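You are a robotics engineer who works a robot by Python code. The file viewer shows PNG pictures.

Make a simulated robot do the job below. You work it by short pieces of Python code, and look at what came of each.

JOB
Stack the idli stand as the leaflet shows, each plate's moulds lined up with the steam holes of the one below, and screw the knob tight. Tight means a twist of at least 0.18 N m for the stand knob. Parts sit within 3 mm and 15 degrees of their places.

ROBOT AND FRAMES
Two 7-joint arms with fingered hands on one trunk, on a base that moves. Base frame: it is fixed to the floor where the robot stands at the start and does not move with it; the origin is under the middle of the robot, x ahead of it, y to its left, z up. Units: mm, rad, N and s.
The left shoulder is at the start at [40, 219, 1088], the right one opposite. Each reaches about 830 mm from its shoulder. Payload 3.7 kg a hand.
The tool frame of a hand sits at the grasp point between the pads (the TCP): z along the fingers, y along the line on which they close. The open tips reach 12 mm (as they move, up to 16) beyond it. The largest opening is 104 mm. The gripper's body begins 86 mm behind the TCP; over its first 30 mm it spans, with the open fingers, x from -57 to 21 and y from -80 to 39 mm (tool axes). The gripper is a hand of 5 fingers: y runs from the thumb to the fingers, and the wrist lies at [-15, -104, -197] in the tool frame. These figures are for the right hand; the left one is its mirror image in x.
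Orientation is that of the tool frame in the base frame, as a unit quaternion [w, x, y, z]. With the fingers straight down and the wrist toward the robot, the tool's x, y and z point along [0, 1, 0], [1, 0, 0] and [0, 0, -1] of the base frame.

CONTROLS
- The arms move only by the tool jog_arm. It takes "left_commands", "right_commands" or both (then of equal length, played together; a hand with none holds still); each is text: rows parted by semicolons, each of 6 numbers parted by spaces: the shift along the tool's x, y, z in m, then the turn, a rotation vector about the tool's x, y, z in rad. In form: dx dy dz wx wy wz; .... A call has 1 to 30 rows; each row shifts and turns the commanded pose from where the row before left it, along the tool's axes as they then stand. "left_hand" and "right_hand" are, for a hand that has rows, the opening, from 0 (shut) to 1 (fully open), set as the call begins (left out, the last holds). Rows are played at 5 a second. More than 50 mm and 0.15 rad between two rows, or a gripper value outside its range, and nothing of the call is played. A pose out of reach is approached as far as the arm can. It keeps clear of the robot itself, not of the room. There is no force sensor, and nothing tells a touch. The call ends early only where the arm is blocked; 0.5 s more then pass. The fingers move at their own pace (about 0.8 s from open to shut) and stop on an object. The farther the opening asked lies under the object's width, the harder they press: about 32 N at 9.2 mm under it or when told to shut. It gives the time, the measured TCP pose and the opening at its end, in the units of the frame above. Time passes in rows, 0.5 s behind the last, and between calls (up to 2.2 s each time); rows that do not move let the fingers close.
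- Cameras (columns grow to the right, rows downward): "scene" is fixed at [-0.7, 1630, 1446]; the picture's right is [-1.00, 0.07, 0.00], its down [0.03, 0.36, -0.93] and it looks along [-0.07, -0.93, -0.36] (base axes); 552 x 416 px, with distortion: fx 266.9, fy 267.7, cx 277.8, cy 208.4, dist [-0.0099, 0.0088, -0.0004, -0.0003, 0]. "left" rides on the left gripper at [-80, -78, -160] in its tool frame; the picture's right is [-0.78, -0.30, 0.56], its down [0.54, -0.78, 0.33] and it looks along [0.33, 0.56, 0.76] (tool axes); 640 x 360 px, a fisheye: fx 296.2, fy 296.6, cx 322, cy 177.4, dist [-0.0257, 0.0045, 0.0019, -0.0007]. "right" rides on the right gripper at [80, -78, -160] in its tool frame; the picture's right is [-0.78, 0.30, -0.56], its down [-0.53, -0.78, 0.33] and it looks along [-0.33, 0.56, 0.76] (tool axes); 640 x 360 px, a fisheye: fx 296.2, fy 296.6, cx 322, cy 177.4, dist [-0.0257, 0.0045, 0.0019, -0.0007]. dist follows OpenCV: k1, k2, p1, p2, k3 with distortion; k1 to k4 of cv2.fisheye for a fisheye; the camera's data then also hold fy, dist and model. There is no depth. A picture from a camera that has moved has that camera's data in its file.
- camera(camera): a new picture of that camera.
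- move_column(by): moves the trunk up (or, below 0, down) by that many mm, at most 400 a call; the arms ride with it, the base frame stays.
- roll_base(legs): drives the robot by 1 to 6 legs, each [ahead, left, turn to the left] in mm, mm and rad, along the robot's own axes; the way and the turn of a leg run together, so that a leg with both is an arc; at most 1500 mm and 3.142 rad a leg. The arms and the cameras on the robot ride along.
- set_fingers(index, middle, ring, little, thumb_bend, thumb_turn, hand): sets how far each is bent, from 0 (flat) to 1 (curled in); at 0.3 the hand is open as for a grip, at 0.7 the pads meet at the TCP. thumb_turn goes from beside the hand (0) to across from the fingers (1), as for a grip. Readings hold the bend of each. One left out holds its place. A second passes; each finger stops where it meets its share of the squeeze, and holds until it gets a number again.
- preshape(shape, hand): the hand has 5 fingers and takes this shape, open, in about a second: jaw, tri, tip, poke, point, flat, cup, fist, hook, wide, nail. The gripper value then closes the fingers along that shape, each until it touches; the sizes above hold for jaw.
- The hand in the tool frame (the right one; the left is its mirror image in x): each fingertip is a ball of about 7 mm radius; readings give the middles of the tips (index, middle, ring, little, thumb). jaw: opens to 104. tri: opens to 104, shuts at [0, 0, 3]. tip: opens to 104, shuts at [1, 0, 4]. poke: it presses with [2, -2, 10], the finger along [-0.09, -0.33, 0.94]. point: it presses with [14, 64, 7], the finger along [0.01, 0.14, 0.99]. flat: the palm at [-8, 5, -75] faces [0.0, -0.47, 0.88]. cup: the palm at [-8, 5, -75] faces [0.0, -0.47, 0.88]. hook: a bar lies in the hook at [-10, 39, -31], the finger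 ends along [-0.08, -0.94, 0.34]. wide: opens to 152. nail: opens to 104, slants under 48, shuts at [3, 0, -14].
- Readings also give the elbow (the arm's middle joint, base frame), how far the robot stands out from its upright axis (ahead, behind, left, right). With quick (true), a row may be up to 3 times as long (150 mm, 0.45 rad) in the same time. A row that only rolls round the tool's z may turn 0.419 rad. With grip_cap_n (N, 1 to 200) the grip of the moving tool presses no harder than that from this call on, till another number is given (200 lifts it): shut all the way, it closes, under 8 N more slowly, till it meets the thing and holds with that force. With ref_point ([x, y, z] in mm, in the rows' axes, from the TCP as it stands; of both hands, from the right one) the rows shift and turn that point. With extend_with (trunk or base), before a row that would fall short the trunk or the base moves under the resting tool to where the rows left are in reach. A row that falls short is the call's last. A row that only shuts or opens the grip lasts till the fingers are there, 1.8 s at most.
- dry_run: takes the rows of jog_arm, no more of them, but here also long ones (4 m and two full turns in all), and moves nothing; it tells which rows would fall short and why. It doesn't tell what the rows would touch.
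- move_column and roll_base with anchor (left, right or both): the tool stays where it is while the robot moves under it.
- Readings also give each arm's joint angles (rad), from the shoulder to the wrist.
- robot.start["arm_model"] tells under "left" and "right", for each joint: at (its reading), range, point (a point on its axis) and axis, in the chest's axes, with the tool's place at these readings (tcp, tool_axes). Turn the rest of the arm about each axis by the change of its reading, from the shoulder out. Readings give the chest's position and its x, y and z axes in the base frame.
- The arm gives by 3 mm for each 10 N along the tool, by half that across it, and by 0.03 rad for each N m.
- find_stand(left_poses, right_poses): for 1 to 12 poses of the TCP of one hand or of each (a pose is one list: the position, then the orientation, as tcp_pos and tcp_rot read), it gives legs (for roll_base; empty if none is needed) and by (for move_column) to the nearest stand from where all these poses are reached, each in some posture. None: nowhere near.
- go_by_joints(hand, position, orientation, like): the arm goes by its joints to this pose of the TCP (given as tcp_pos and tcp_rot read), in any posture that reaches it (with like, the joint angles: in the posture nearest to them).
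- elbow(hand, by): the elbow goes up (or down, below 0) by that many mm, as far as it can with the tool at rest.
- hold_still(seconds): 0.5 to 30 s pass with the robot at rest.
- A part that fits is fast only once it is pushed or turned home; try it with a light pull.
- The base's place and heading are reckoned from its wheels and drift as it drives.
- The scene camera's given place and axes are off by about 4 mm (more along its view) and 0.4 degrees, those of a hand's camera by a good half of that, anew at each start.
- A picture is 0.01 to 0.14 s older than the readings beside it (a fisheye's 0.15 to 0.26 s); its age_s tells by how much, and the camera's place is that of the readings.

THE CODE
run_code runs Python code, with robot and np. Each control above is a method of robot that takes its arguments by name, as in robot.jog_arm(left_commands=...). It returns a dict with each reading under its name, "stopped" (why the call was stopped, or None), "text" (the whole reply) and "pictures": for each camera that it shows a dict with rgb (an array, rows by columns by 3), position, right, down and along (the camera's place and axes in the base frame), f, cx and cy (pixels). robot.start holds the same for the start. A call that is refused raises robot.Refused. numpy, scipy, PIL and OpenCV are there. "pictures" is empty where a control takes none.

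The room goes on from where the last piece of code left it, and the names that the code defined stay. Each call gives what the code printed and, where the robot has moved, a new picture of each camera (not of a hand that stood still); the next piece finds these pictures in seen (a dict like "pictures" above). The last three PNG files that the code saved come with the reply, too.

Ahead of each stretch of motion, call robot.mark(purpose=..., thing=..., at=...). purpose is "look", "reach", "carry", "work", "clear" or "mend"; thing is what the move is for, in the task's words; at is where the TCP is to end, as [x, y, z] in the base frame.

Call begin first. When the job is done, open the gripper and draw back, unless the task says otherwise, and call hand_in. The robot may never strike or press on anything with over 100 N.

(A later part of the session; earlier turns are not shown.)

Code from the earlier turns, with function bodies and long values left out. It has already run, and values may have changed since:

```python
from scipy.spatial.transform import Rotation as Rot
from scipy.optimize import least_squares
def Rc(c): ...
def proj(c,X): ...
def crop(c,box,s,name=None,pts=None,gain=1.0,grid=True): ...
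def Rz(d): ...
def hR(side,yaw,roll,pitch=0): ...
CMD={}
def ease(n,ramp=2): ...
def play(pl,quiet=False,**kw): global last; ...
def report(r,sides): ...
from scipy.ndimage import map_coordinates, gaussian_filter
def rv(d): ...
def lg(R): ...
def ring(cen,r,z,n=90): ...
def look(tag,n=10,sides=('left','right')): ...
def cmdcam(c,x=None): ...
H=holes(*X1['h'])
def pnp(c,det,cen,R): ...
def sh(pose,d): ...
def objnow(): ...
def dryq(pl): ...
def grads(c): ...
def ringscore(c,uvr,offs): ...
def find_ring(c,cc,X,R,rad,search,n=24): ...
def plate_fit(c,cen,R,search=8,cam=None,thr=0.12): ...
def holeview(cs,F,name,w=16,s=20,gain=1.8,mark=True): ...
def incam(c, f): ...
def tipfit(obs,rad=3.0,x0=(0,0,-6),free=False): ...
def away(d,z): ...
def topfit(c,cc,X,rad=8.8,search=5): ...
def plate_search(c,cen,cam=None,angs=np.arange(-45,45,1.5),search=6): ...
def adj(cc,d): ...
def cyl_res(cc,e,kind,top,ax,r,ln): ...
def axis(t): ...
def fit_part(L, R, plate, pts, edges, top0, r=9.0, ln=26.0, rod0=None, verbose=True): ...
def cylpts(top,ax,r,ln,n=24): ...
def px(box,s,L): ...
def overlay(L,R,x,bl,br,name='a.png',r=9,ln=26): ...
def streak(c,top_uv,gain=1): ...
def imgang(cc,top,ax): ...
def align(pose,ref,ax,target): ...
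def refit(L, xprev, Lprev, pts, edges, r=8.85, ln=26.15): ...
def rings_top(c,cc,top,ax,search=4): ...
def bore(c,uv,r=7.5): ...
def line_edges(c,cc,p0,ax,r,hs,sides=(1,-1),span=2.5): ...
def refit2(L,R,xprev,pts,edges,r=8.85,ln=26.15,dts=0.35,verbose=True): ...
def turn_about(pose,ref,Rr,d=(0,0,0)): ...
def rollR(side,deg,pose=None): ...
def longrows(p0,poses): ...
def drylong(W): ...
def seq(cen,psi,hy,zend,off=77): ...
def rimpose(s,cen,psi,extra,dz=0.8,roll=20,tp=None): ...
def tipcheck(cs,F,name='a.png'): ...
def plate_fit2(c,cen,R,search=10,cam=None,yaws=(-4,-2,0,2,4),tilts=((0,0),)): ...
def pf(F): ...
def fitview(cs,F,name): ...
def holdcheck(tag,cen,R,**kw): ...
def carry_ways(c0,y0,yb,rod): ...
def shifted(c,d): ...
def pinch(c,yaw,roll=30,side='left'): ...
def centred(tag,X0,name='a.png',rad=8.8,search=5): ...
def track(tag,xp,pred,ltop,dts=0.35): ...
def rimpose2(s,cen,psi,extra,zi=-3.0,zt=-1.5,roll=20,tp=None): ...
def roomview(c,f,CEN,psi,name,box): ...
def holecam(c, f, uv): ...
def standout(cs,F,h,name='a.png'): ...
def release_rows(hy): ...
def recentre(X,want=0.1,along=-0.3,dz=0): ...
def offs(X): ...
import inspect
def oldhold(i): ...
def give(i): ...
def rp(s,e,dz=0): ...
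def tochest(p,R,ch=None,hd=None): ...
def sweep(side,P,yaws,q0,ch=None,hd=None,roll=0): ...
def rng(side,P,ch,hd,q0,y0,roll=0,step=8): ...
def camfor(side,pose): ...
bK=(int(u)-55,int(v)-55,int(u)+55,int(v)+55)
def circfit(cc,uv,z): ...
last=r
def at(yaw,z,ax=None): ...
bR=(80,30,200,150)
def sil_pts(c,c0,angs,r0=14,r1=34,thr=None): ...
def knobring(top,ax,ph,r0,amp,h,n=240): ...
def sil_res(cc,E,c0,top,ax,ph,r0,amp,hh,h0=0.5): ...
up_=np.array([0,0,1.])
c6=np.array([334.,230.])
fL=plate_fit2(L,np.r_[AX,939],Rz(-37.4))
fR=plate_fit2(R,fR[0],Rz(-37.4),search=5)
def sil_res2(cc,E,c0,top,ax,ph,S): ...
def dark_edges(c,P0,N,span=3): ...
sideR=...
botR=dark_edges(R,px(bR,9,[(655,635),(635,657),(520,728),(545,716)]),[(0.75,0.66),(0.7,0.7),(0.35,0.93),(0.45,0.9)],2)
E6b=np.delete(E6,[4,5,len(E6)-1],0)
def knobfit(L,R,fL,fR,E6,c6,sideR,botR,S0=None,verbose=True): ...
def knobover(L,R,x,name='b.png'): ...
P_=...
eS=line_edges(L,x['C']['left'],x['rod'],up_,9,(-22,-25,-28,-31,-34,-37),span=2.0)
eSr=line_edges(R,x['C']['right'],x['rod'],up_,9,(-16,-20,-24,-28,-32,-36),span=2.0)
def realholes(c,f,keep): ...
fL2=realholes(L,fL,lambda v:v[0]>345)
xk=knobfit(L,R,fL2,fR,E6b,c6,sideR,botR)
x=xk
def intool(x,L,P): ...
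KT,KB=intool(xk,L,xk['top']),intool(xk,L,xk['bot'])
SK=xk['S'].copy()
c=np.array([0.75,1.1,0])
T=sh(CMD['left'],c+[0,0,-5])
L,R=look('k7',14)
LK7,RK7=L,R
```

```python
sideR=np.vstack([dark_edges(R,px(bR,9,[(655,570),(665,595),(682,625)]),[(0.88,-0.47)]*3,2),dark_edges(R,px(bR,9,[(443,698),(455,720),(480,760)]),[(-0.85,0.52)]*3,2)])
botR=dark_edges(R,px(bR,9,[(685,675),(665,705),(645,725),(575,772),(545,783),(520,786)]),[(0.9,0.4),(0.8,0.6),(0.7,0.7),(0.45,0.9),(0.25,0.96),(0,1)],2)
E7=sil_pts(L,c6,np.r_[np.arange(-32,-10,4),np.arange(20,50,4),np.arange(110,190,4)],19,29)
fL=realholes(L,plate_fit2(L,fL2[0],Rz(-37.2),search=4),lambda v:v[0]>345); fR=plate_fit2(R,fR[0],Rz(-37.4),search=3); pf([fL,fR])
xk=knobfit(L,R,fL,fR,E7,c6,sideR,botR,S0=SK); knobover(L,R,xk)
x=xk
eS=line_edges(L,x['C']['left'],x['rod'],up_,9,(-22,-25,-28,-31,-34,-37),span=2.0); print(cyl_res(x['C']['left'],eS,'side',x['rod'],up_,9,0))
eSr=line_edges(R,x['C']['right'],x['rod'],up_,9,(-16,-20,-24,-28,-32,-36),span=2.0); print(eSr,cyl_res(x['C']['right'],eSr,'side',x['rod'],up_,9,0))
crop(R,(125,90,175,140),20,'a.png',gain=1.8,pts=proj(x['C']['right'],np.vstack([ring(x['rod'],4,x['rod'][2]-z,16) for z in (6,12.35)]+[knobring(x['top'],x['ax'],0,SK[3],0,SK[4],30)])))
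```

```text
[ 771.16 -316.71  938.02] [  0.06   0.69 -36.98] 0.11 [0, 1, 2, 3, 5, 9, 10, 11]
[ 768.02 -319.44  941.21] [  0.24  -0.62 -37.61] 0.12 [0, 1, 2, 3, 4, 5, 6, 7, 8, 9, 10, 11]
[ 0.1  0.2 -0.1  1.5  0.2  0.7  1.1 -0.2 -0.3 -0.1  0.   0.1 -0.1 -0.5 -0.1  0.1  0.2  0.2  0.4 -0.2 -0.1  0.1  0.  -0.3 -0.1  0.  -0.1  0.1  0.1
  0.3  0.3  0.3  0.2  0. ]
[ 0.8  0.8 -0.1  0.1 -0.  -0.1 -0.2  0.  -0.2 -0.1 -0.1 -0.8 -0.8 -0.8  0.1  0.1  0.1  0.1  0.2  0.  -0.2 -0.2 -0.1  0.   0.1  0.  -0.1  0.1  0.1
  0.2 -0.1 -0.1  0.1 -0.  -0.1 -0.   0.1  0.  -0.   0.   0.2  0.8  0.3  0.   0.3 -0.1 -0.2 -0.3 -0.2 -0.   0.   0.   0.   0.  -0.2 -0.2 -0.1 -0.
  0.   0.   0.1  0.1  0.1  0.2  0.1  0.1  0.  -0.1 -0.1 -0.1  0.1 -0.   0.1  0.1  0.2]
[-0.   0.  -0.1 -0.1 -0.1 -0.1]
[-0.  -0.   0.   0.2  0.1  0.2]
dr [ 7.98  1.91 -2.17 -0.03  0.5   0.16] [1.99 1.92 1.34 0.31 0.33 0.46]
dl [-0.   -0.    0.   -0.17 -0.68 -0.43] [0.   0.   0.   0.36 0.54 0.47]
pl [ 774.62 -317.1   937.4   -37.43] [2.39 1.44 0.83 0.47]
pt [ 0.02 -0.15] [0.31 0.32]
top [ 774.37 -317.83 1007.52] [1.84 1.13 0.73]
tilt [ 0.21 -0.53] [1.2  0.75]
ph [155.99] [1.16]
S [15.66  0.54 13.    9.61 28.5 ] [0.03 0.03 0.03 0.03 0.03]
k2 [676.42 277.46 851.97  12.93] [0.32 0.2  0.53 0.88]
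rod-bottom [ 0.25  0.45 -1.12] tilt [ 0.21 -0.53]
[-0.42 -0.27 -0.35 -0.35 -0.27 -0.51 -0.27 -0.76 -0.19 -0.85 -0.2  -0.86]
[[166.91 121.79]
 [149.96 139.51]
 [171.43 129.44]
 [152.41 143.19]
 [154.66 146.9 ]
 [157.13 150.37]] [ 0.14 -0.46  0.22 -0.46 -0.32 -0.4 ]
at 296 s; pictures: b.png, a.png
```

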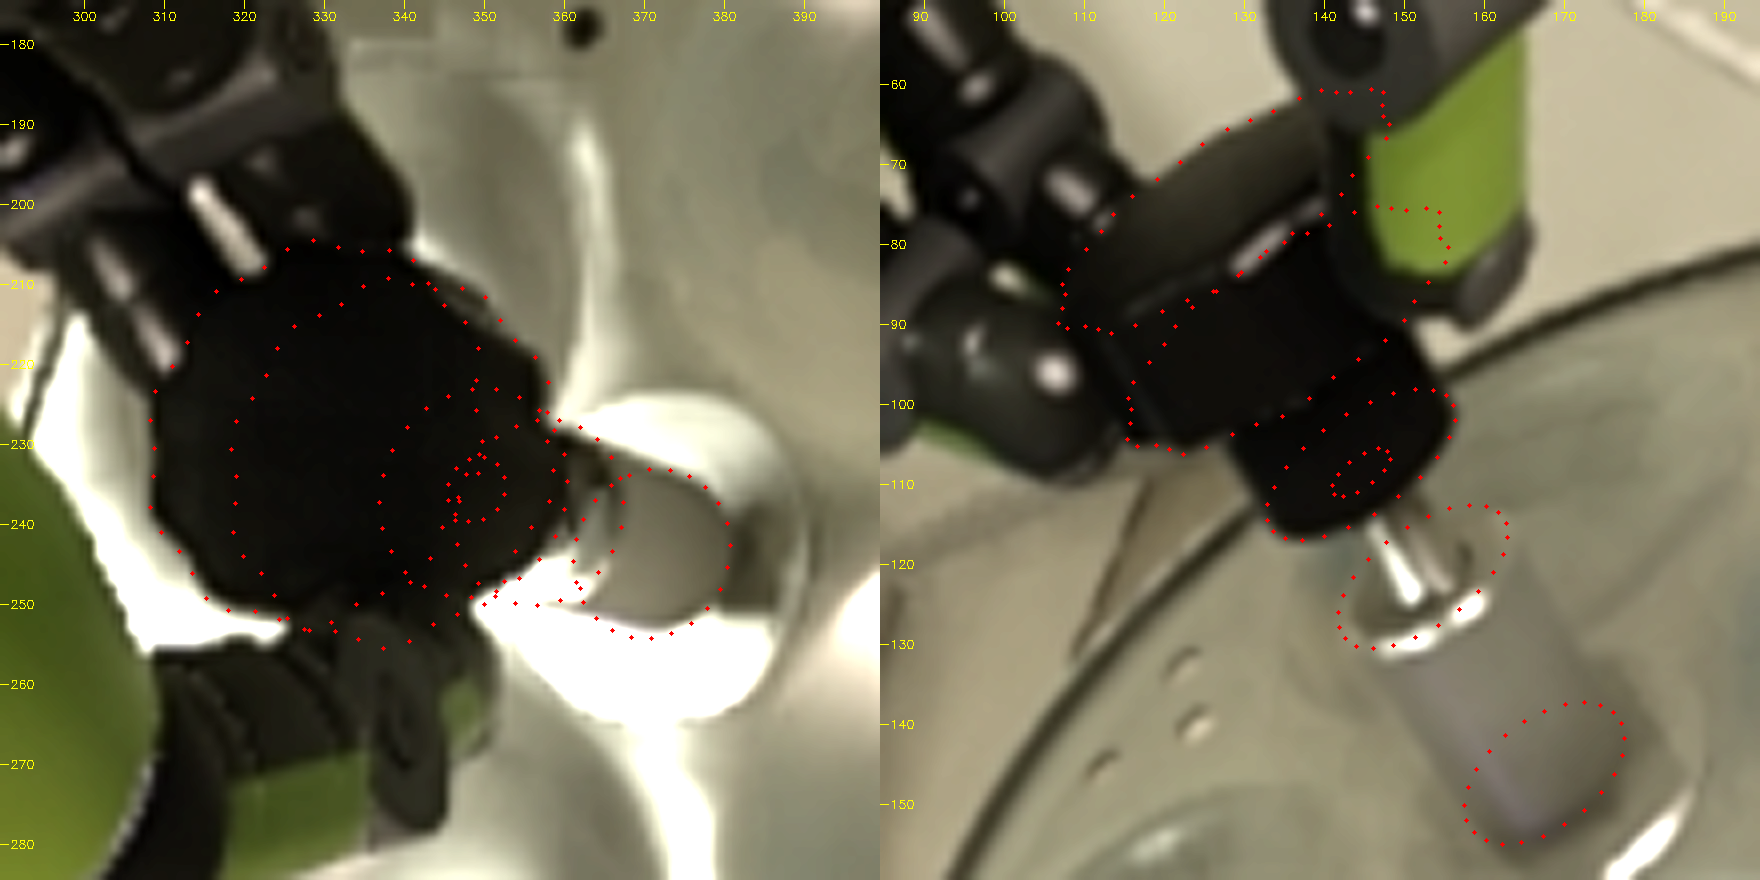

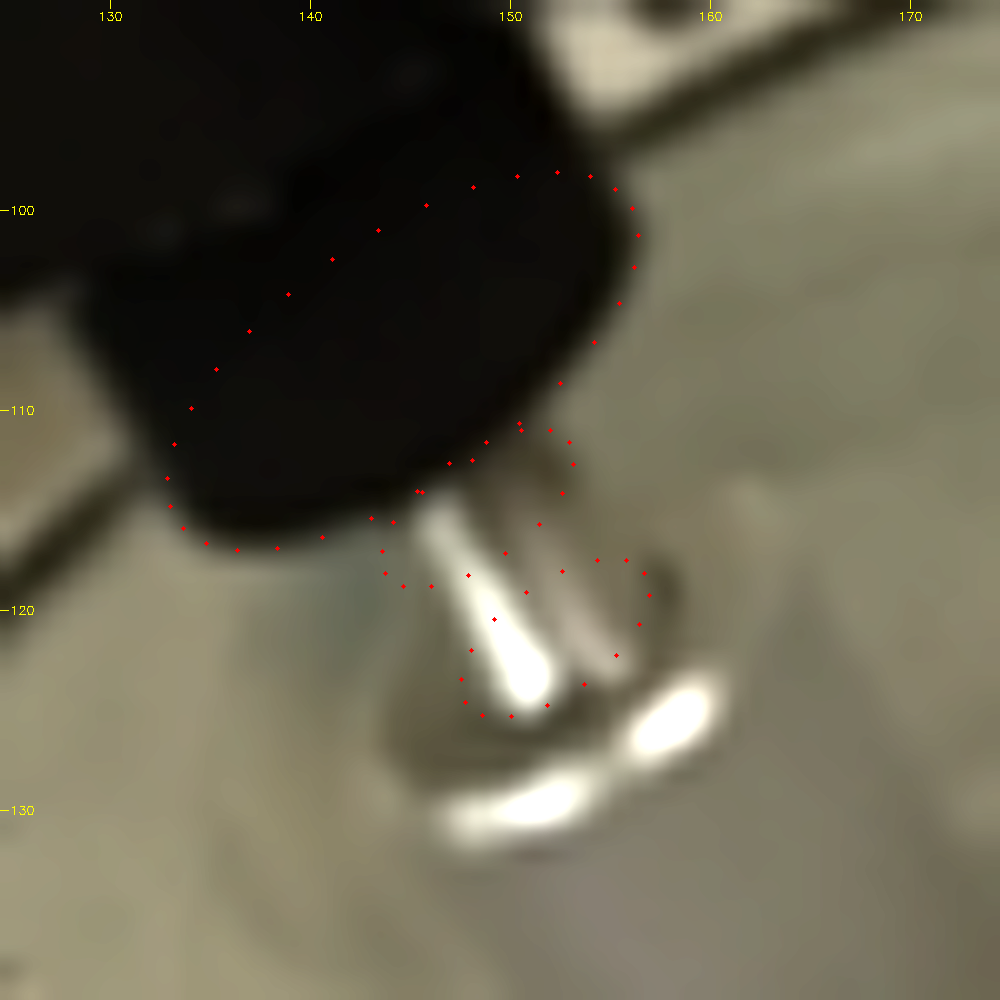

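```python
robot.mark(purpose='work',thing='knob',at=[770,-316,1000])
c=np.array([0.15,0.3,0])
T=sh(CMD['left'],c+[0,0,-4.5])
r=play({'left':[sh(CMD['left'],c+[0,0,-1]),sh(CMD['left'],c+[0,0,-2.5]),sh(CMD['left'],c+[0,0,-3.8]),T,T,T]})
L,R=look('k8',12); LK8,RK8=L,R
def stemtrack(R,zguess,fprev,name=None,span=5):
    f=plate_fit2(R,fprev[0],fprev[1],search=6,yaws=(0,-4,4,-8)); cc=cmdcam(R)
    rod=f[0]+[0,0,40.5]; d=rod-cc['position']; d[2]=0; d/=np.linalg.norm(d); lat=np.cross([0,0,1.],d)
    g=gaussian_filter(R['rgb'].astype(float).mean(2),0.5)
    def samp(U): return map_coordinates(g,[U[:,1],U[:,0]],order=1)
    t=np.radians(np.linspace(-75,75,31)); dirs=-np.outer(np.cos(t),d)+np.outer(np.sin(t),lat)
    best=None
    for z in np.arange(zguess-span,zguess+span,0.1):
        for l in np.arange(-2.5,2.51,0.25):
            b=rod+lat*l+[0,0,z]; i_=samp(proj(cc,b+dirs*SK[3]+[0,0,0.5])); o_=samp(proj(cc,b+dirs*SK[3]-[0,0,0.5]))
            sd=np.vstack([b+sg*lat*SK[3]+[0,0,h] for sg in (1,-1) for h in (1.5,3,4.5,6)]); nn=np.vstack([sg*lat for sg in (1,-1) for h in range(4)])
            s_=np.minimum(o_-i_,35).mean()+np.minimum(samp(proj(cc,sd+0.45*nn))-samp(proj(cc,sd-0.45*nn)),35).mean()-0.15*i_.mean()
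            if best is None or s_>best[0]: best=(s_,z,l)
    _,z,l=best; b=rod+lat*l+[0,0,z]
    print('plate',f[0],lg(f[1]),len(f[3]),'stem bottom - tip %.2f'%z,'lateral %.2f'%l,'score %.1f'%best[0])
    if name: crop(R,(100,60,190,160),10,name,gain=1.8,pts=proj(cc,np.vstack([ring(b,SK[3],b[2],30),ring(rod,9,rod[2]-12.35,24)])))
    return f,z,l
f7,z7,l7=stemtrack(RK7,1,fR); f8,z8,l8=stemtrack(R,-2,fR,'a.png')
fL=realholes(L,plate_fit2(L,fL[0],Rz(-37.2),search=4),lambda v:v[0]>345); pf([fL])
crop(L,bK,9,'b.png',gain=1.5,pts=E7)
```

```text
left cmd [ 770.4 -316.1 1000.5] read-cmd [-2.6 -1.   1.8] w 23.5 q [1.761, 0.33, -2.063, 0.963, 1.728, -1.929, 2.747]
clock 296.9 chest [259.3, 14.2, 1214.1]
plate [ 768.28 -319.23  939.89] [ -0.07   0.59 -37.42] 10 stem bottom - tip 1.80 lateral -0.50 score 42.6
plate [ 768.15 -319.43  939.76] [ -0.01   0.43 -37.96] 10 stem bottom - tip -2.00 lateral 0.00 score 42.3
[ 770.8  -316.86  937.75] [  0.28  -0.08 -37.67] 0.06 [0, 1, 2, 3, 9, 10, 11]
at 298 s; pictures: scene, left, a.png, b.png
```

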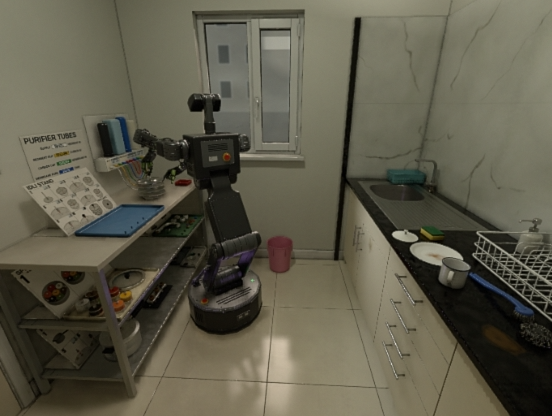

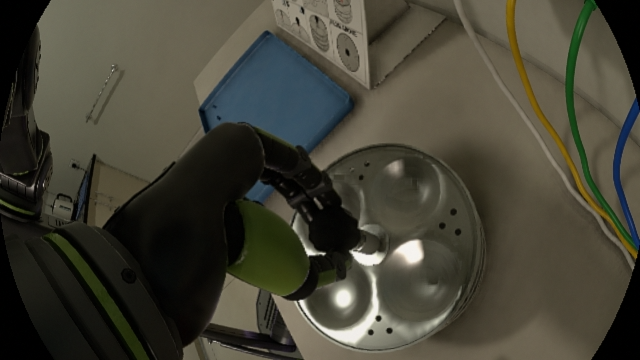

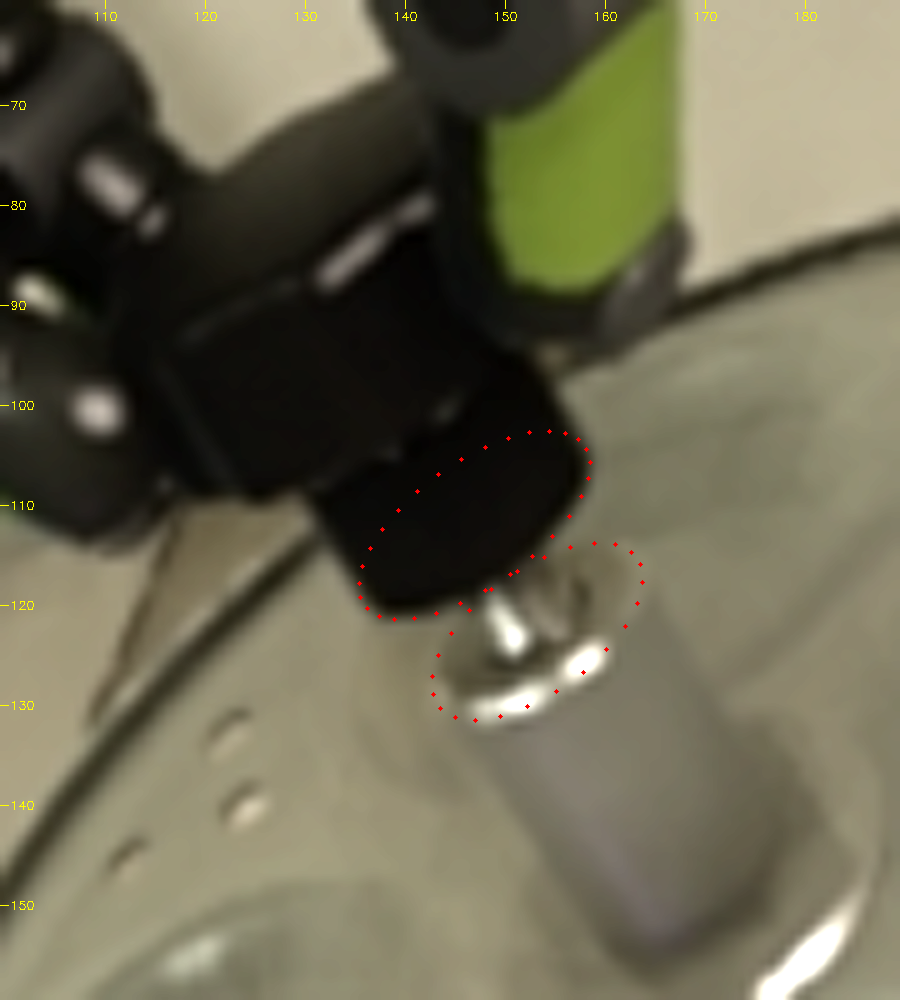

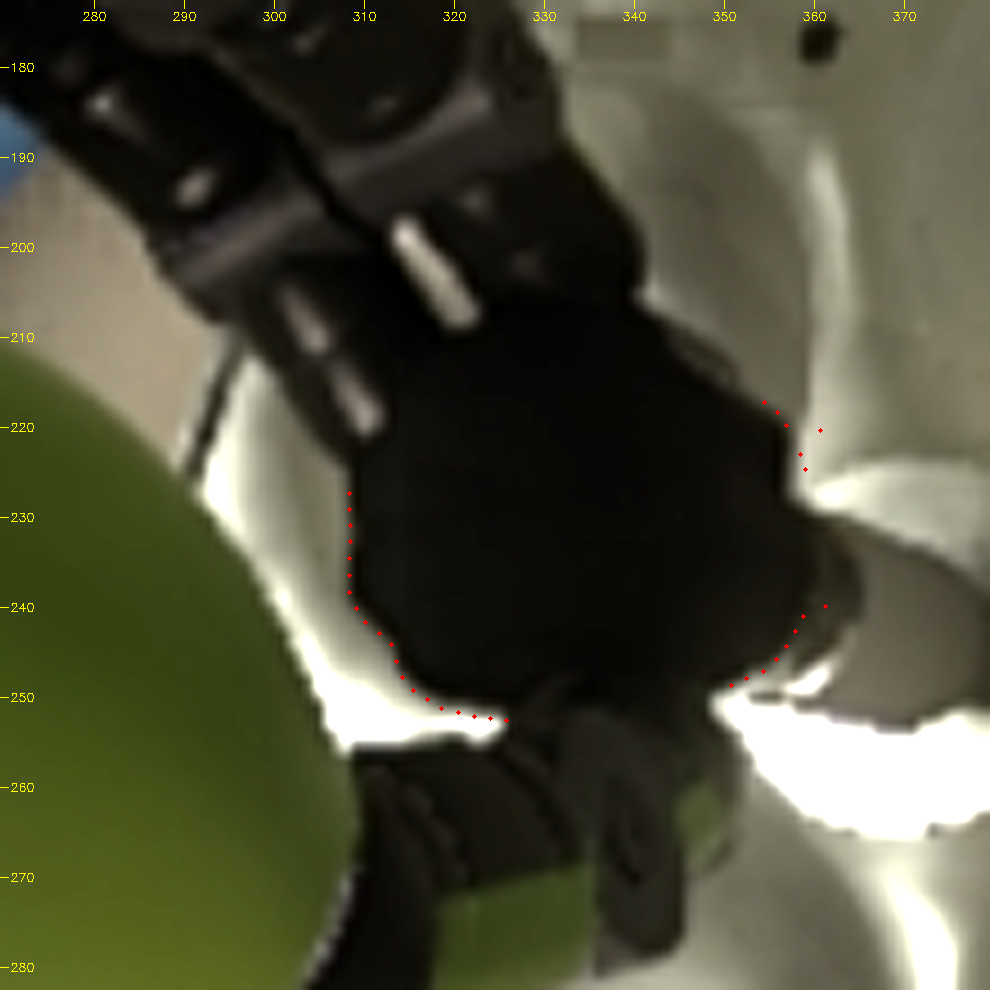

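```python
T=sh(CMD['left'],[0,0,-2.5])
r=play({'left':[sh(CMD['left'],[0,0,-1.2]),T,T,T,T]})
L,R=look('k9',12); LK9,RK9=L,R
def pnp4(c,f,tilt):
    cc=cmdcam(c); d=f[3]; Rt=rv(np.r_[tilt,0])
    o_=least_squares(lambda x:(proj(cc,x[:3]+H[list(d)]@(Rt@Rz(x[3])).T)-np.array(list(d.values()))).ravel(),np.r_[f[0],lg(f[1])[2]],loss='soft_l1',f_scale=0.2)
    return o_.x[:3],Rt@Rz(o_.x[3]),np.sqrt((o_.fun**2).mean()),d
src=inspect.getsource(stemtrack).replace("cc=cmdcam(R)","f=pnp4(R,f,[0.1,-0.4]); cc=cmdcam(R)"); exec(src)
for c_ in (RK7,RK8): stemtrack(c_,-1,fR)
f9,z9,l9=stemtrack(R,-4,fR,'a.png')
for c_ in (LK7,LK8,LK9): pf([pnp4(c_,realholes(c_,plate_fit2(c_,fL[0],Rz(-37.2),search=4),lambda v:v[0]>345),[0.2,0.4])])
crop(L,bK,9,'b.png',gain=1.5,pts=E7)
```

```text
left cmd [ 770.4 -316.1  998. ] read-cmd [-2.6 -2.   2.1] w 23.5 q [1.758, 0.33, -2.061, 0.965, 1.726, -1.925, 2.749]
clock 300.8 chest [259.3, 14.2, 1214.1]
plate [ 768.53 -319.25  940.24] [  0.23  -0.35 -37.59] 10 stem bottom - tip 1.30 lateral -0.25 score 42.8
plate [ 768.42 -319.46  939.98] [  0.23  -0.35 -38.17] 10 stem bottom - tip -2.40 lateral 0.00 score 42.5
plate [ 768.32 -319.56  940.1 ] [  0.23  -0.35 -38.22] 10 stem bottom - tip -5.00 lateral 0.25 score 46.1
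[ 771.17 -316.73  938.03] [  0.06   0.45 -37.03] 0.12 [0, 1, 2, 3, 5, 9, 10, 11]
[ 770.79 -316.82  937.69] [  0.06   0.45 -37.55] 0.09 [0, 1, 2, 3, 9, 10, 11]
[ 771.04 -317.12  937.96] [  0.06   0.45 -37.52] 0.2 [0, 1, 2, 3, 4, 5, 9, 10, 11]
at 301 s; pictures: scene, a.png, b.png
```

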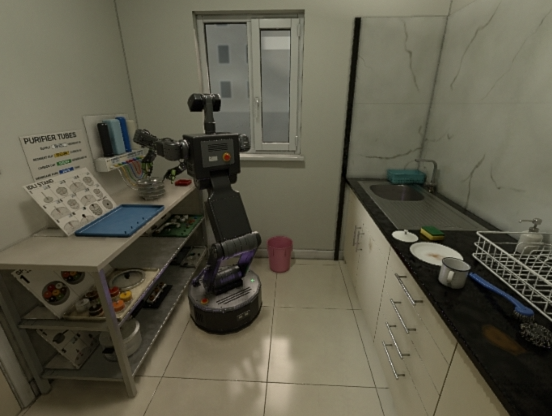

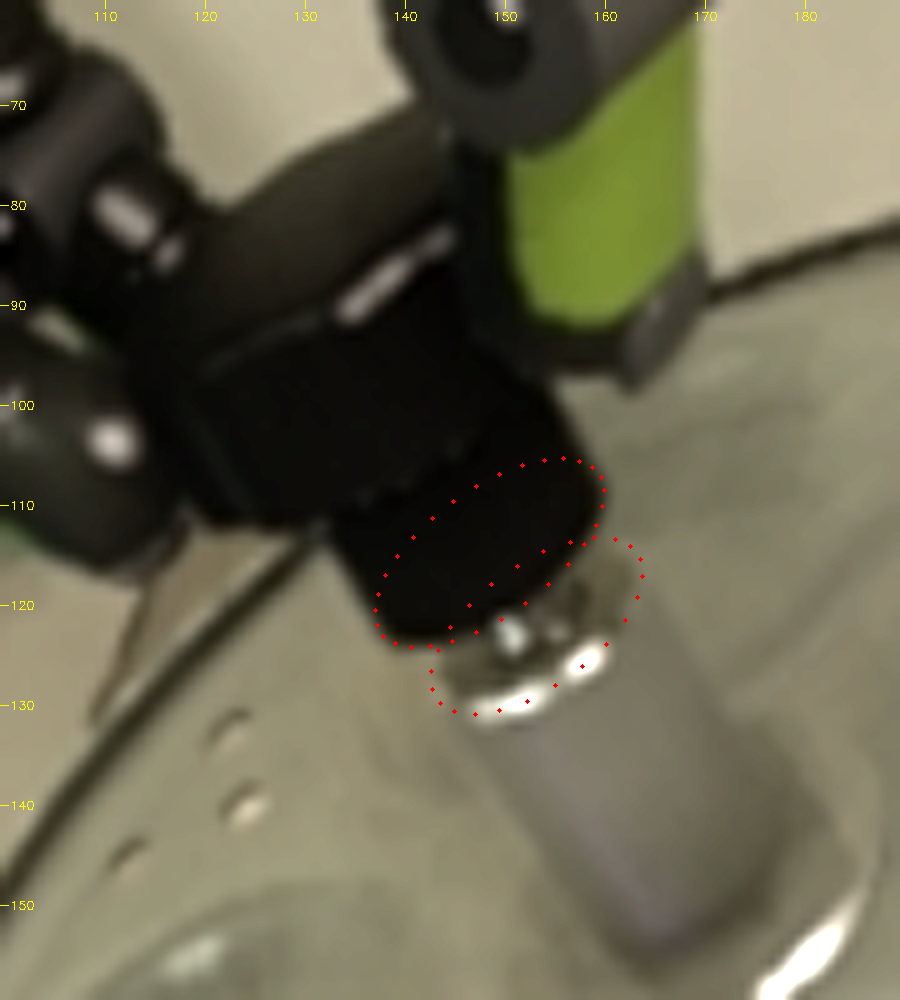

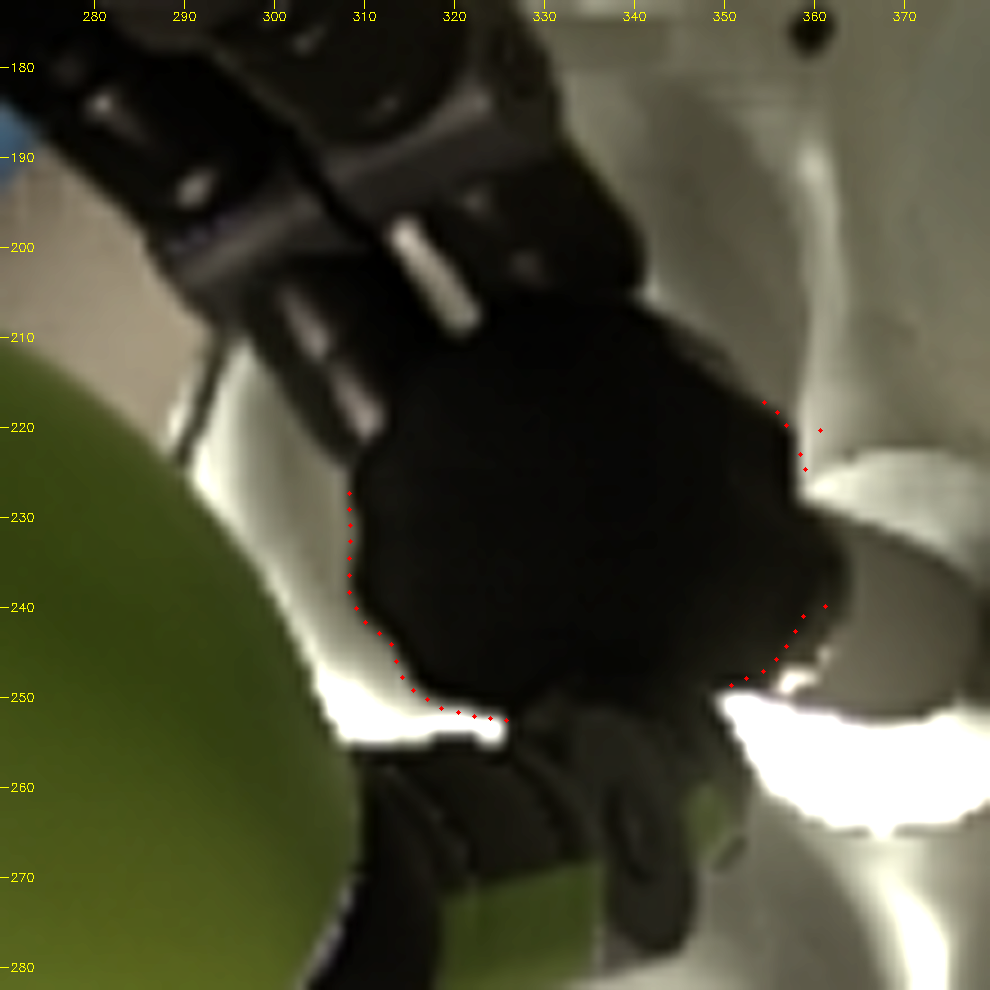

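```python
T=sh(CMD['left'],[0,0,-3.5])
r=play({'left':[sh(CMD['left'],[0,0,-1.3]),sh(CMD['left'],[0,0,-2.6]),T,T,T,T]})
L,R=look('k10',12); LK10,RK10=L,R
f10,z10,l10=stemtrack(R,-7,fR,'a.png')
def lplate(L,f0,minu=345):
    f=plate_fit2(L,f0[0],f0[1],search=5); return pnp4(L,realholes(L,f,lambda v:v[0]>minu),[0.2,0.4])
pf([lplate(L,fL)])
crop(L,bK,9,'b.png',gain=1.5,pts=E7)
```

```text
left cmd [ 770.4 -316.1  994.5] read-cmd [-3.2 -2.6  3.1] w 24.2 q [1.751, 0.328, -2.061, 0.963, 1.723, -1.922, 2.751]
clock 304.8 chest [258.8, 14.3, 1214.1]
plate [ 768.73 -319.23  940.87] [  0.23  -0.35 -37.53] 11 stem bottom - tip -8.80 lateral 0.00 score 40.7
[ 771.57 -317.04  937.05] [  0.06   0.45 -37.62] 0.25 [0, 1, 2, 3, 4, 9, 10, 11]
at 305 s; pictures: scene, a.png, b.png
```

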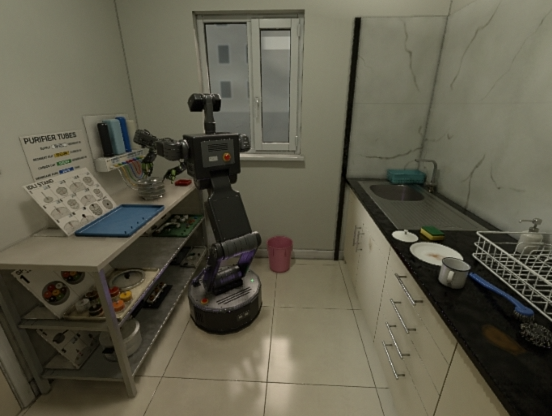

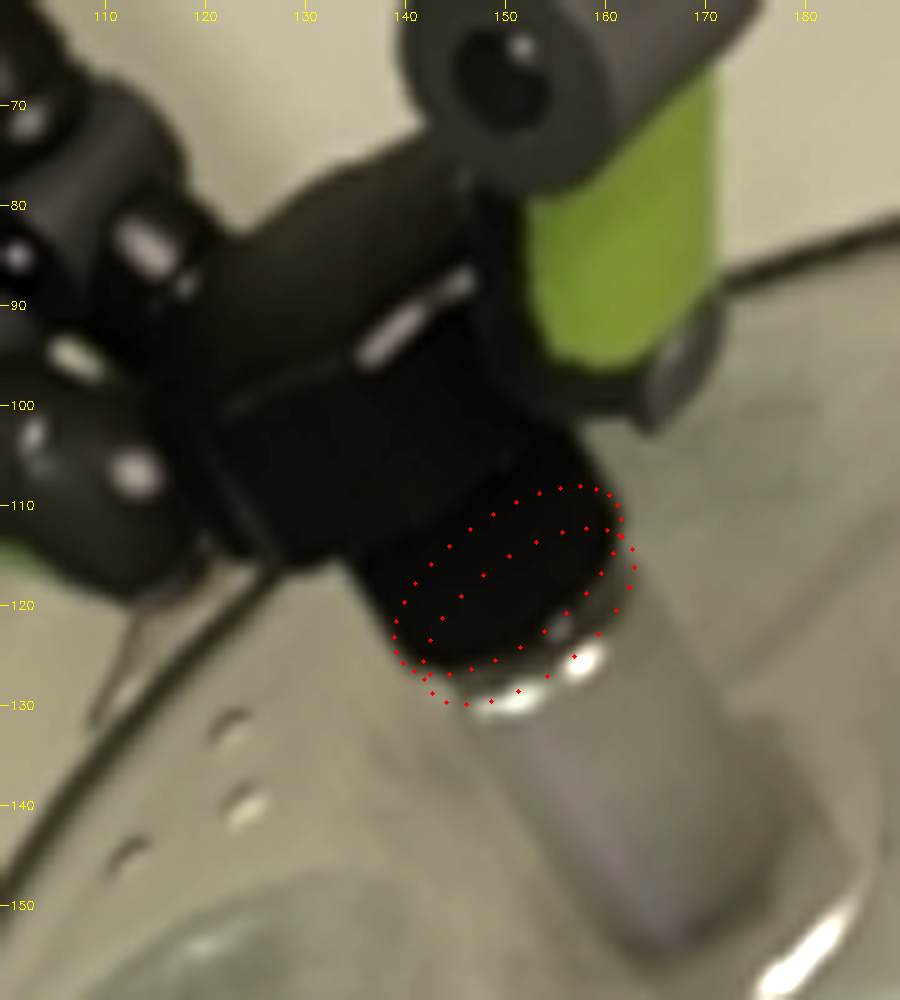

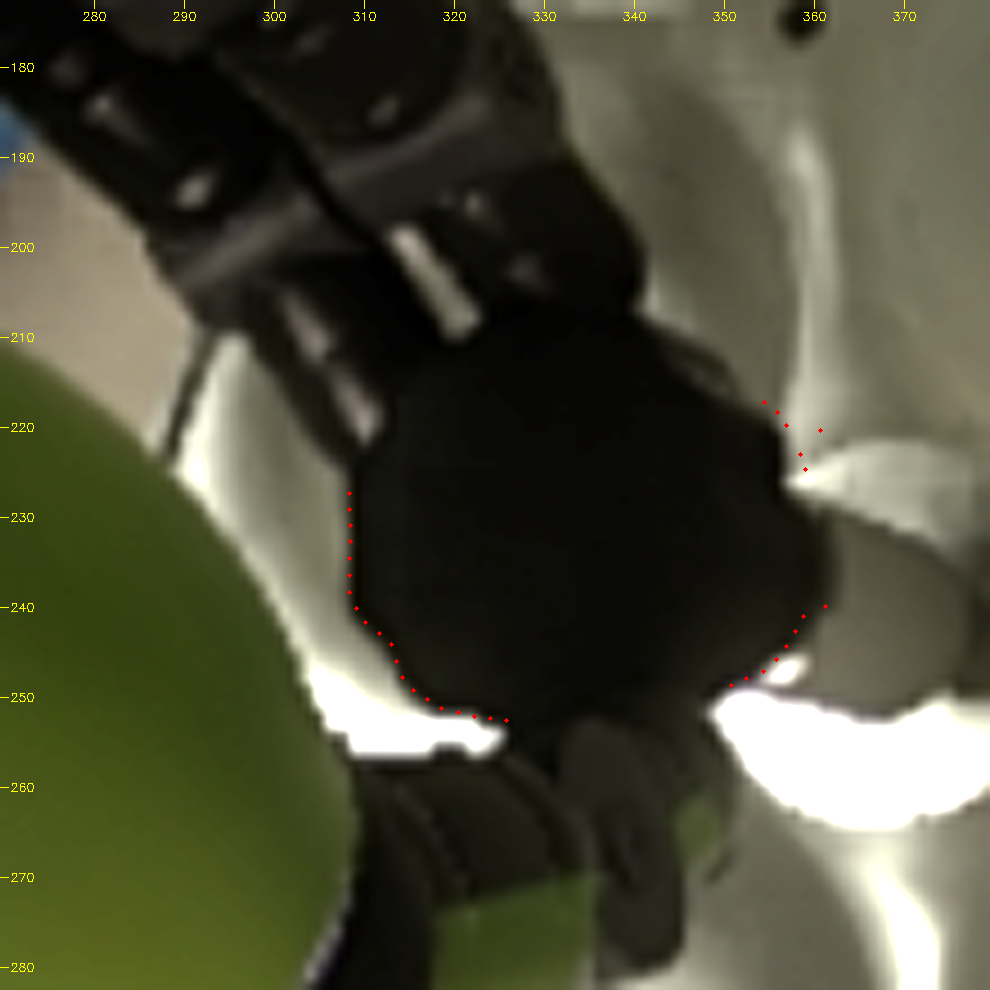

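```python
def rows_roll(p0,poses):
    out=[]; p,R_=p0
    for pp,RR in poses:
        d=R_.T@(pp-p)/1000; w=Rot.from_matrix(R_.T@RR).as_rotvec(); assert abs(w[0])+abs(w[1])<1e-6 and abs(w[2])<0.415
        out.append('%.6f %.6f %.6f 0 0 %.6f'%(*d,w[2])); p,R_=pp,RR
    return '; '.join(out)
def playroll(poses,**kw):
    global last
    r=robot.jog_arm(left_commands=rows_roll(CMD['left'],poses),**kw); CMD['left']=poses[-1]; last=r
    if r['stopped']: print('STOPPED',r['stopped'],r['text'])
    report(r,['left']); return r
# rod axis and plate height as the left arm reckons them, by the hand's yaw
TAB={68:(771.3,-316.9,937.9),-22:(769.5,-317.5,938.75)}
def tab(y):
    ks=sorted(TAB); return np.array([np.interp(y,ks,[TAB[k][i] for k in ks]) for i in range(3)])
KOFF=np.array([-1.3,-0.3,0])
def kpose(y,h,off=None):
    R_=hR('left',y,0); t=tab(y); return t+[0,0,h]-R_@(KOFF if off is None else off),R_
def stroke(y0,y1,h0,h1,w=0.3,ramp=2,off=None):
    n=1
    while np.diff(np.r_[0,ease(n,ramp)]).max()*abs(np.radians(y1-y0))>w: n+=1
    return [kpose(y0+(y1-y0)*e,h0+(h1-h0)*e,off) for e in ease(n,ramp)]
h0=CMD['left'][0][2]-937.9; print(h0,kpose(68,h0)[0],CMD['left'][0])
S1_=stroke(68,-52,h0-0.5,h0-1.2,w=0.22); print(len(S1_))
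r=playroll(S1_+[S1_[-1]])
L,R=look('k11',12); LK11,RK11=L,R
f11,z11,l11=stemtrack(R,-8,fR,'a.png')
f=plate_fit2(L,np.array([769.5,-317.5,938.5]),Rz(-37.5),search=6); print({i:np.round(v).tolist() for i,v in f[3].items()}); pf([pnp4(L,realholes(L,f,lambda v:v[0]>345 or v[1]>305),[0.2,0.4])])
crop(L,bK,9,'b.png',gain=1.5,pts=E7)
```

```text
56.60000000000002 [ 770.21 -316.13  994.5 ] [ 770.4 -316.1  994.5]
12
left cmd [ 770.71 -316.94  994.15] read-cmd [-0.91 -2.16  2.25] w 25.1 q [1.97, 0.902, -2.164, 1.827, 1.084, -0.944, 1.257]
clock 310.1 chest [259.0, 15.1, 1213.3]
plate [ 767.19 -320.19  940.88] [  0.23  -0.35 -38.18] 10 stem bottom - tip -9.10 lateral 0.00 score 39.2
{2: [331.0, 180.0], 4: [312.0, 302.0], 6: [412.0, 303.0], 7: [429.0, 307.0], 8: [412.0, 320.0], 9: [423.0, 189.0], 10: [426.0, 172.0], 11: [439.0, 185.0]}
[ 769.56 -317.38  937.44] [  0.06   0.45 -38.08] 0.04 [6, 7, 8, 9, 10, 11]
at 311 s; pictures: scene, left, a.png, b.png
```

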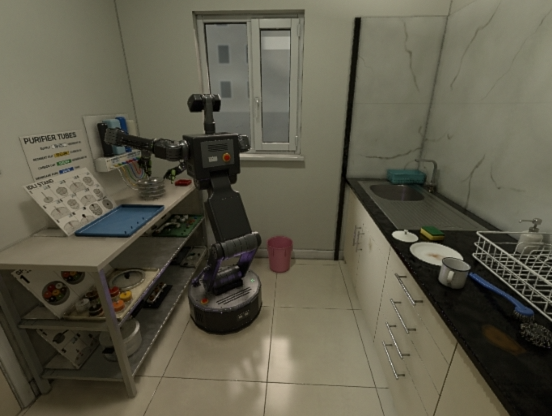

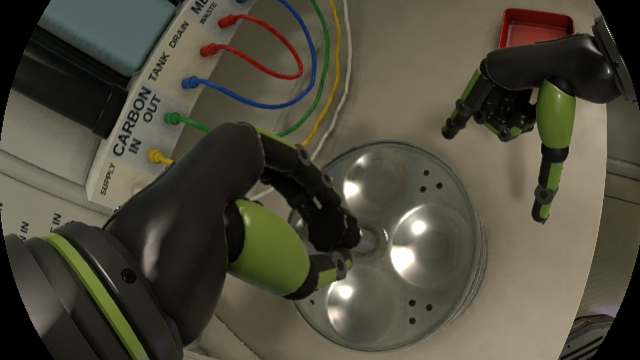

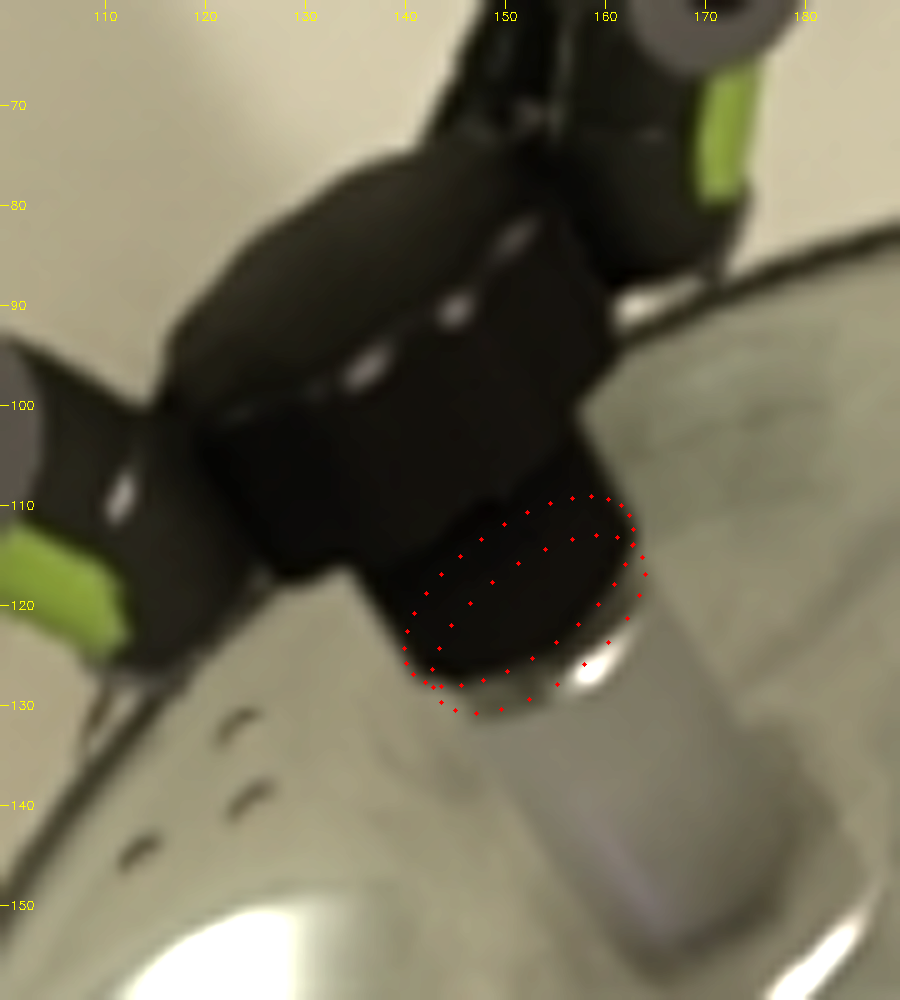

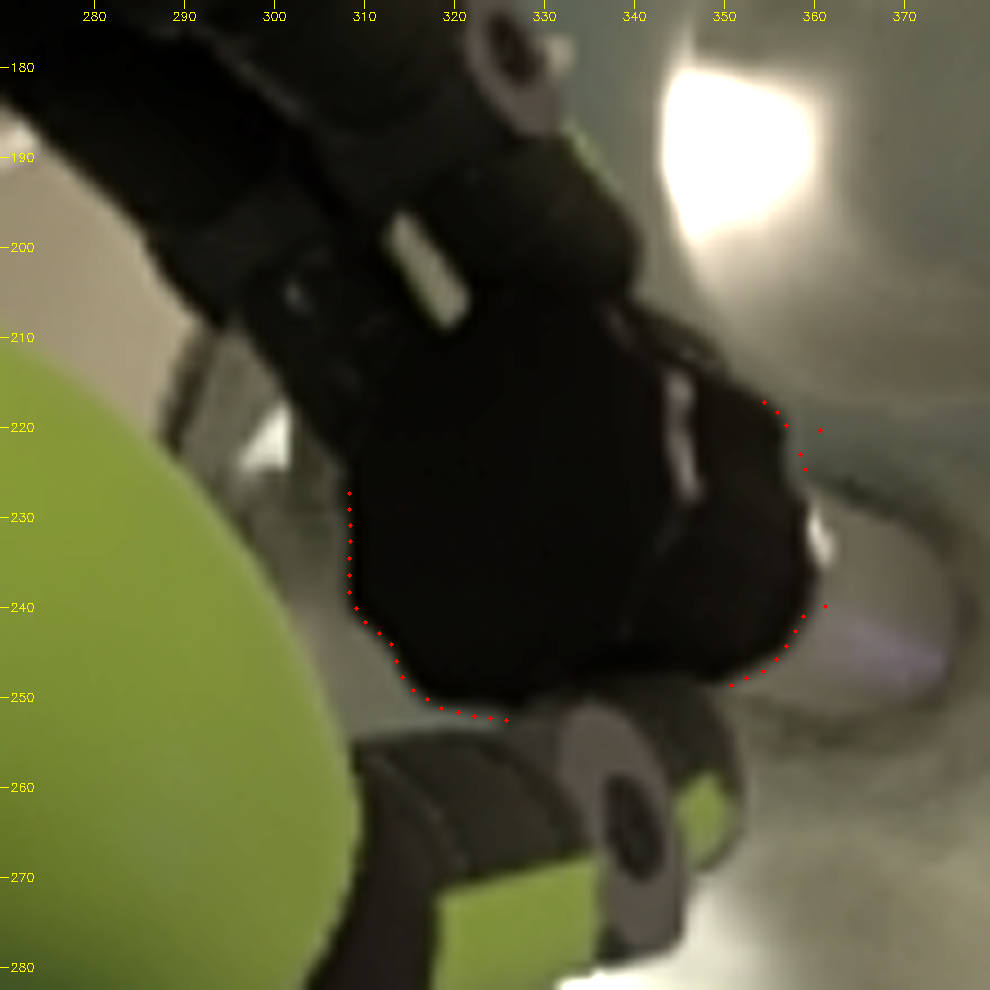

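```python
TAB[-52]=(769.7,-317.4,938.6)
hnow=CMD['left'][0][2]-tab(-52)[2]
S2_=stroke(-52,-174,hnow,hnow-0.6,w=0.25); print(len(S2_))
r=playroll(S2_+[S2_[-1]])
L,R=look('k12',12); LK12,RK12=L,R
f12,z12,l12=stemtrack(R,-8,f11,'a.png')
f=plate_fit2(L,np.array([769.5,-317.5,938.5]),Rz(-37.5),search=6); print({i:np.round(v).tolist() for i,v in f[3].items()}); pf([pnp4(L,realholes(L,f,lambda v:v[0]>345 or v[1]>305),[0.2,0.4])])
crop(L,bK,9,'b.png',gain=1.5,pts=E7)
```

```text
11
left cmd [ 769.54 -318.72  993.55] read-cmd [-2.74 -0.98  3.15] w 24.2 q [1.573, 0.592, -1.681, 0.757, 2.272, -1.67, -1.843]
clock 315.6 chest [258.9, 14.0, 1219.0]
plate [ 766.9  -317.3   940.69] [  0.24  -0.35 -40.29] 10 stem bottom - tip -11.60 lateral -0.25 score 29.6
{0: [341.0, 312.0], 1: [344.0, 327.0], 2: [329.0, 319.0], 3: [439.0, 267.0], 4: [456.0, 261.0], 5: [449.0, 282.0], 6: [393.0, 171.0], 7: [388.0, 157.0], 8: [405.0, 161.0], 10: [301.0, 226.0]}
[ 770.11 -316.32  937.18] [  0.05   0.45 -40.13] 0.16 [0, 1, 2, 3, 4, 5, 6, 7, 8]
at 316 s; pictures: scene, left, a.png, b.png
```

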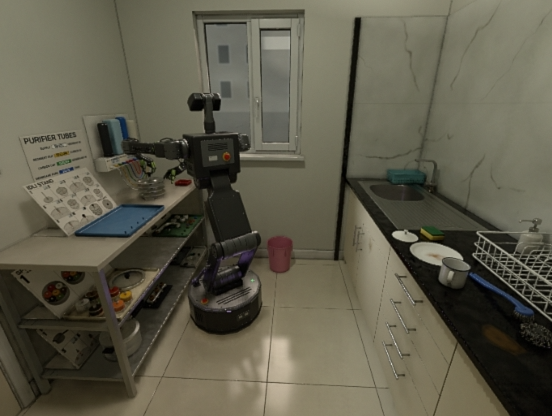

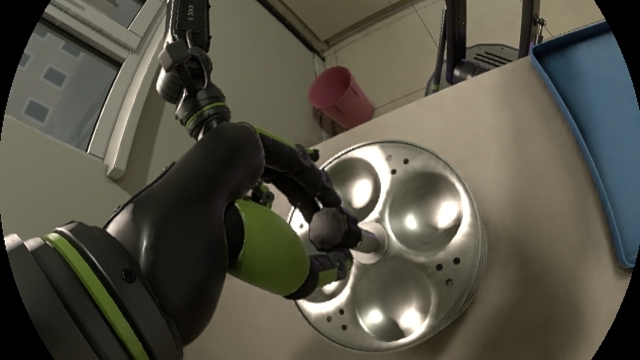

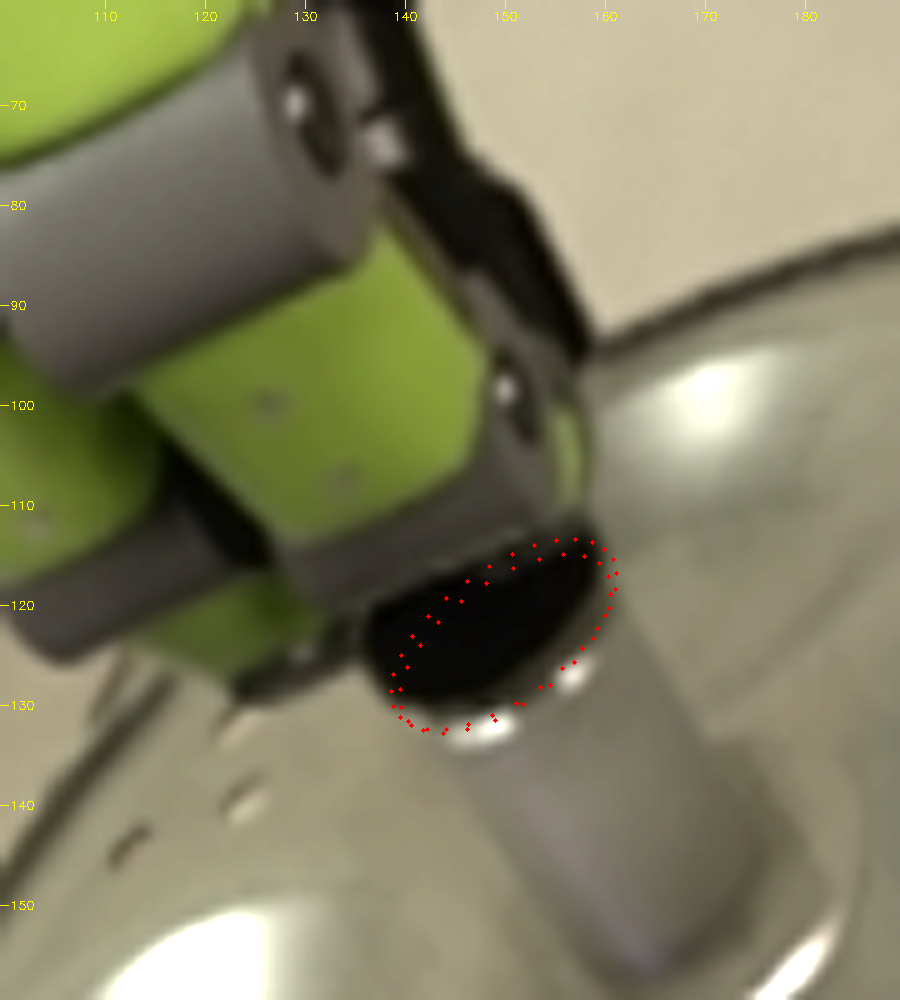

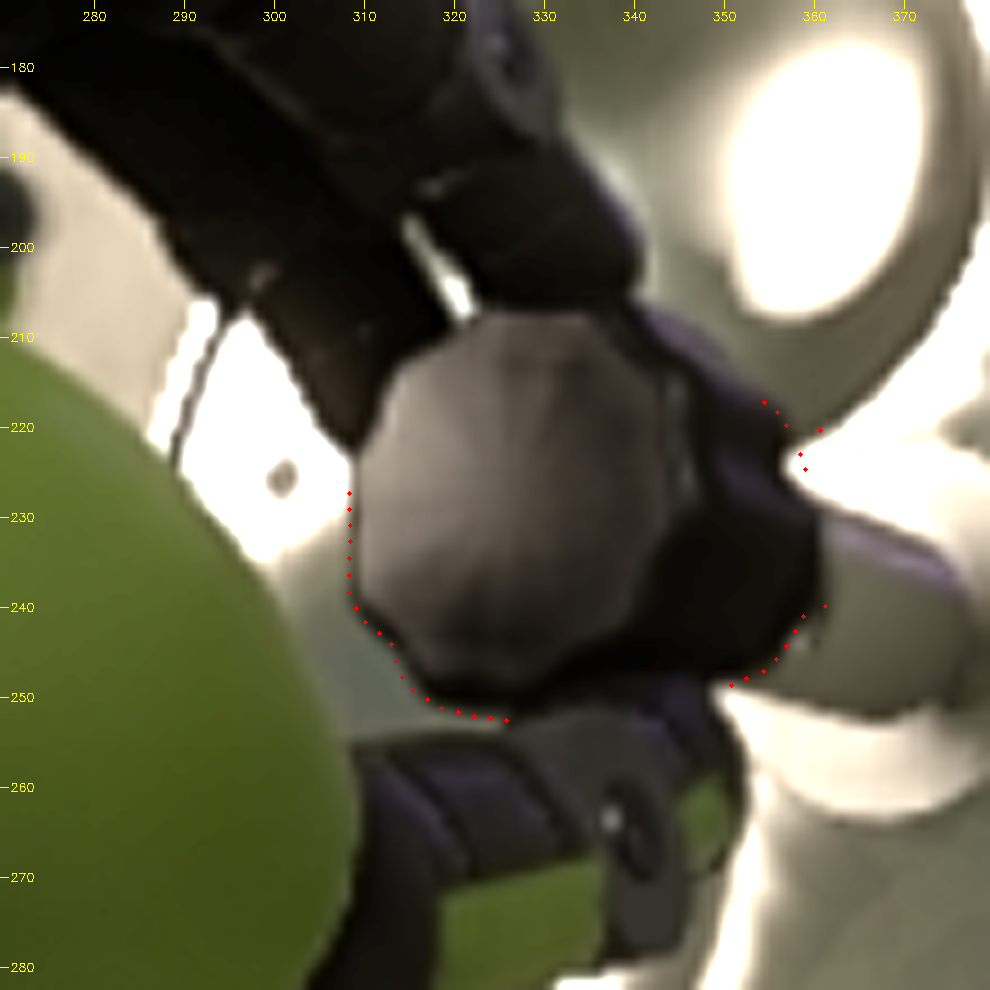

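```python
TAB={68:(769.4,-315.0,937.9),-22:(768.7,-315.0,938.7),-52:(769.2,-314.7,938.6),-174:(770.0,-316.4,938.3)}
KOFF=np.array([-0.2,-0.3,0])
def windback(h,y0=-174,y1=66):
    P_=[CMD['left']]*2; S_=stroke(y0,y1,h,h,w=0.4,ramp=2); d=CMD['left'][0]-kpose(y0,h)[0]
    S_=[sh(p,d*max(0,1-(i+1)/4)) for i,p in enumerate(S_)]
    return playroll(P_+S_+[S_[-1]],left_hand=0.42)
r=windback(56.4)
L,R=look('k13',12); LK13,RK13=L,R
f13,z13,l13=stemtrack(R,-9.6,f12,'a.png',span=1.5)
fL=lplate(L,(np.array([769.5,-315,938.]),Rz(-40))); pf([fL])
crop(L,bK,9,'b.png',gain=1.5,pts=E7)
```

```text
left cmd [ 769.32 -314.64  994.32] read-cmd [-2.52 -1.96  1.18] w 43.7 q [1.766, 0.342, -2.07, 1.007, 1.717, -1.908, 2.738]
clock 323.0 chest [258.5, 14.2, 1213.7]
plate [ 766.64 -317.37  941.11] [  0.24  -0.35 -40.36] 11 stem bottom - tip -9.80 lateral 0.00 score 40.3
[ 769.21 -314.83  938.04] [  0.05   0.45 -40.07] 0.1 [0, 1, 2, 3, 5, 9, 10, 11]
at 324 s; pictures: scene, left, a.png, b.png
```

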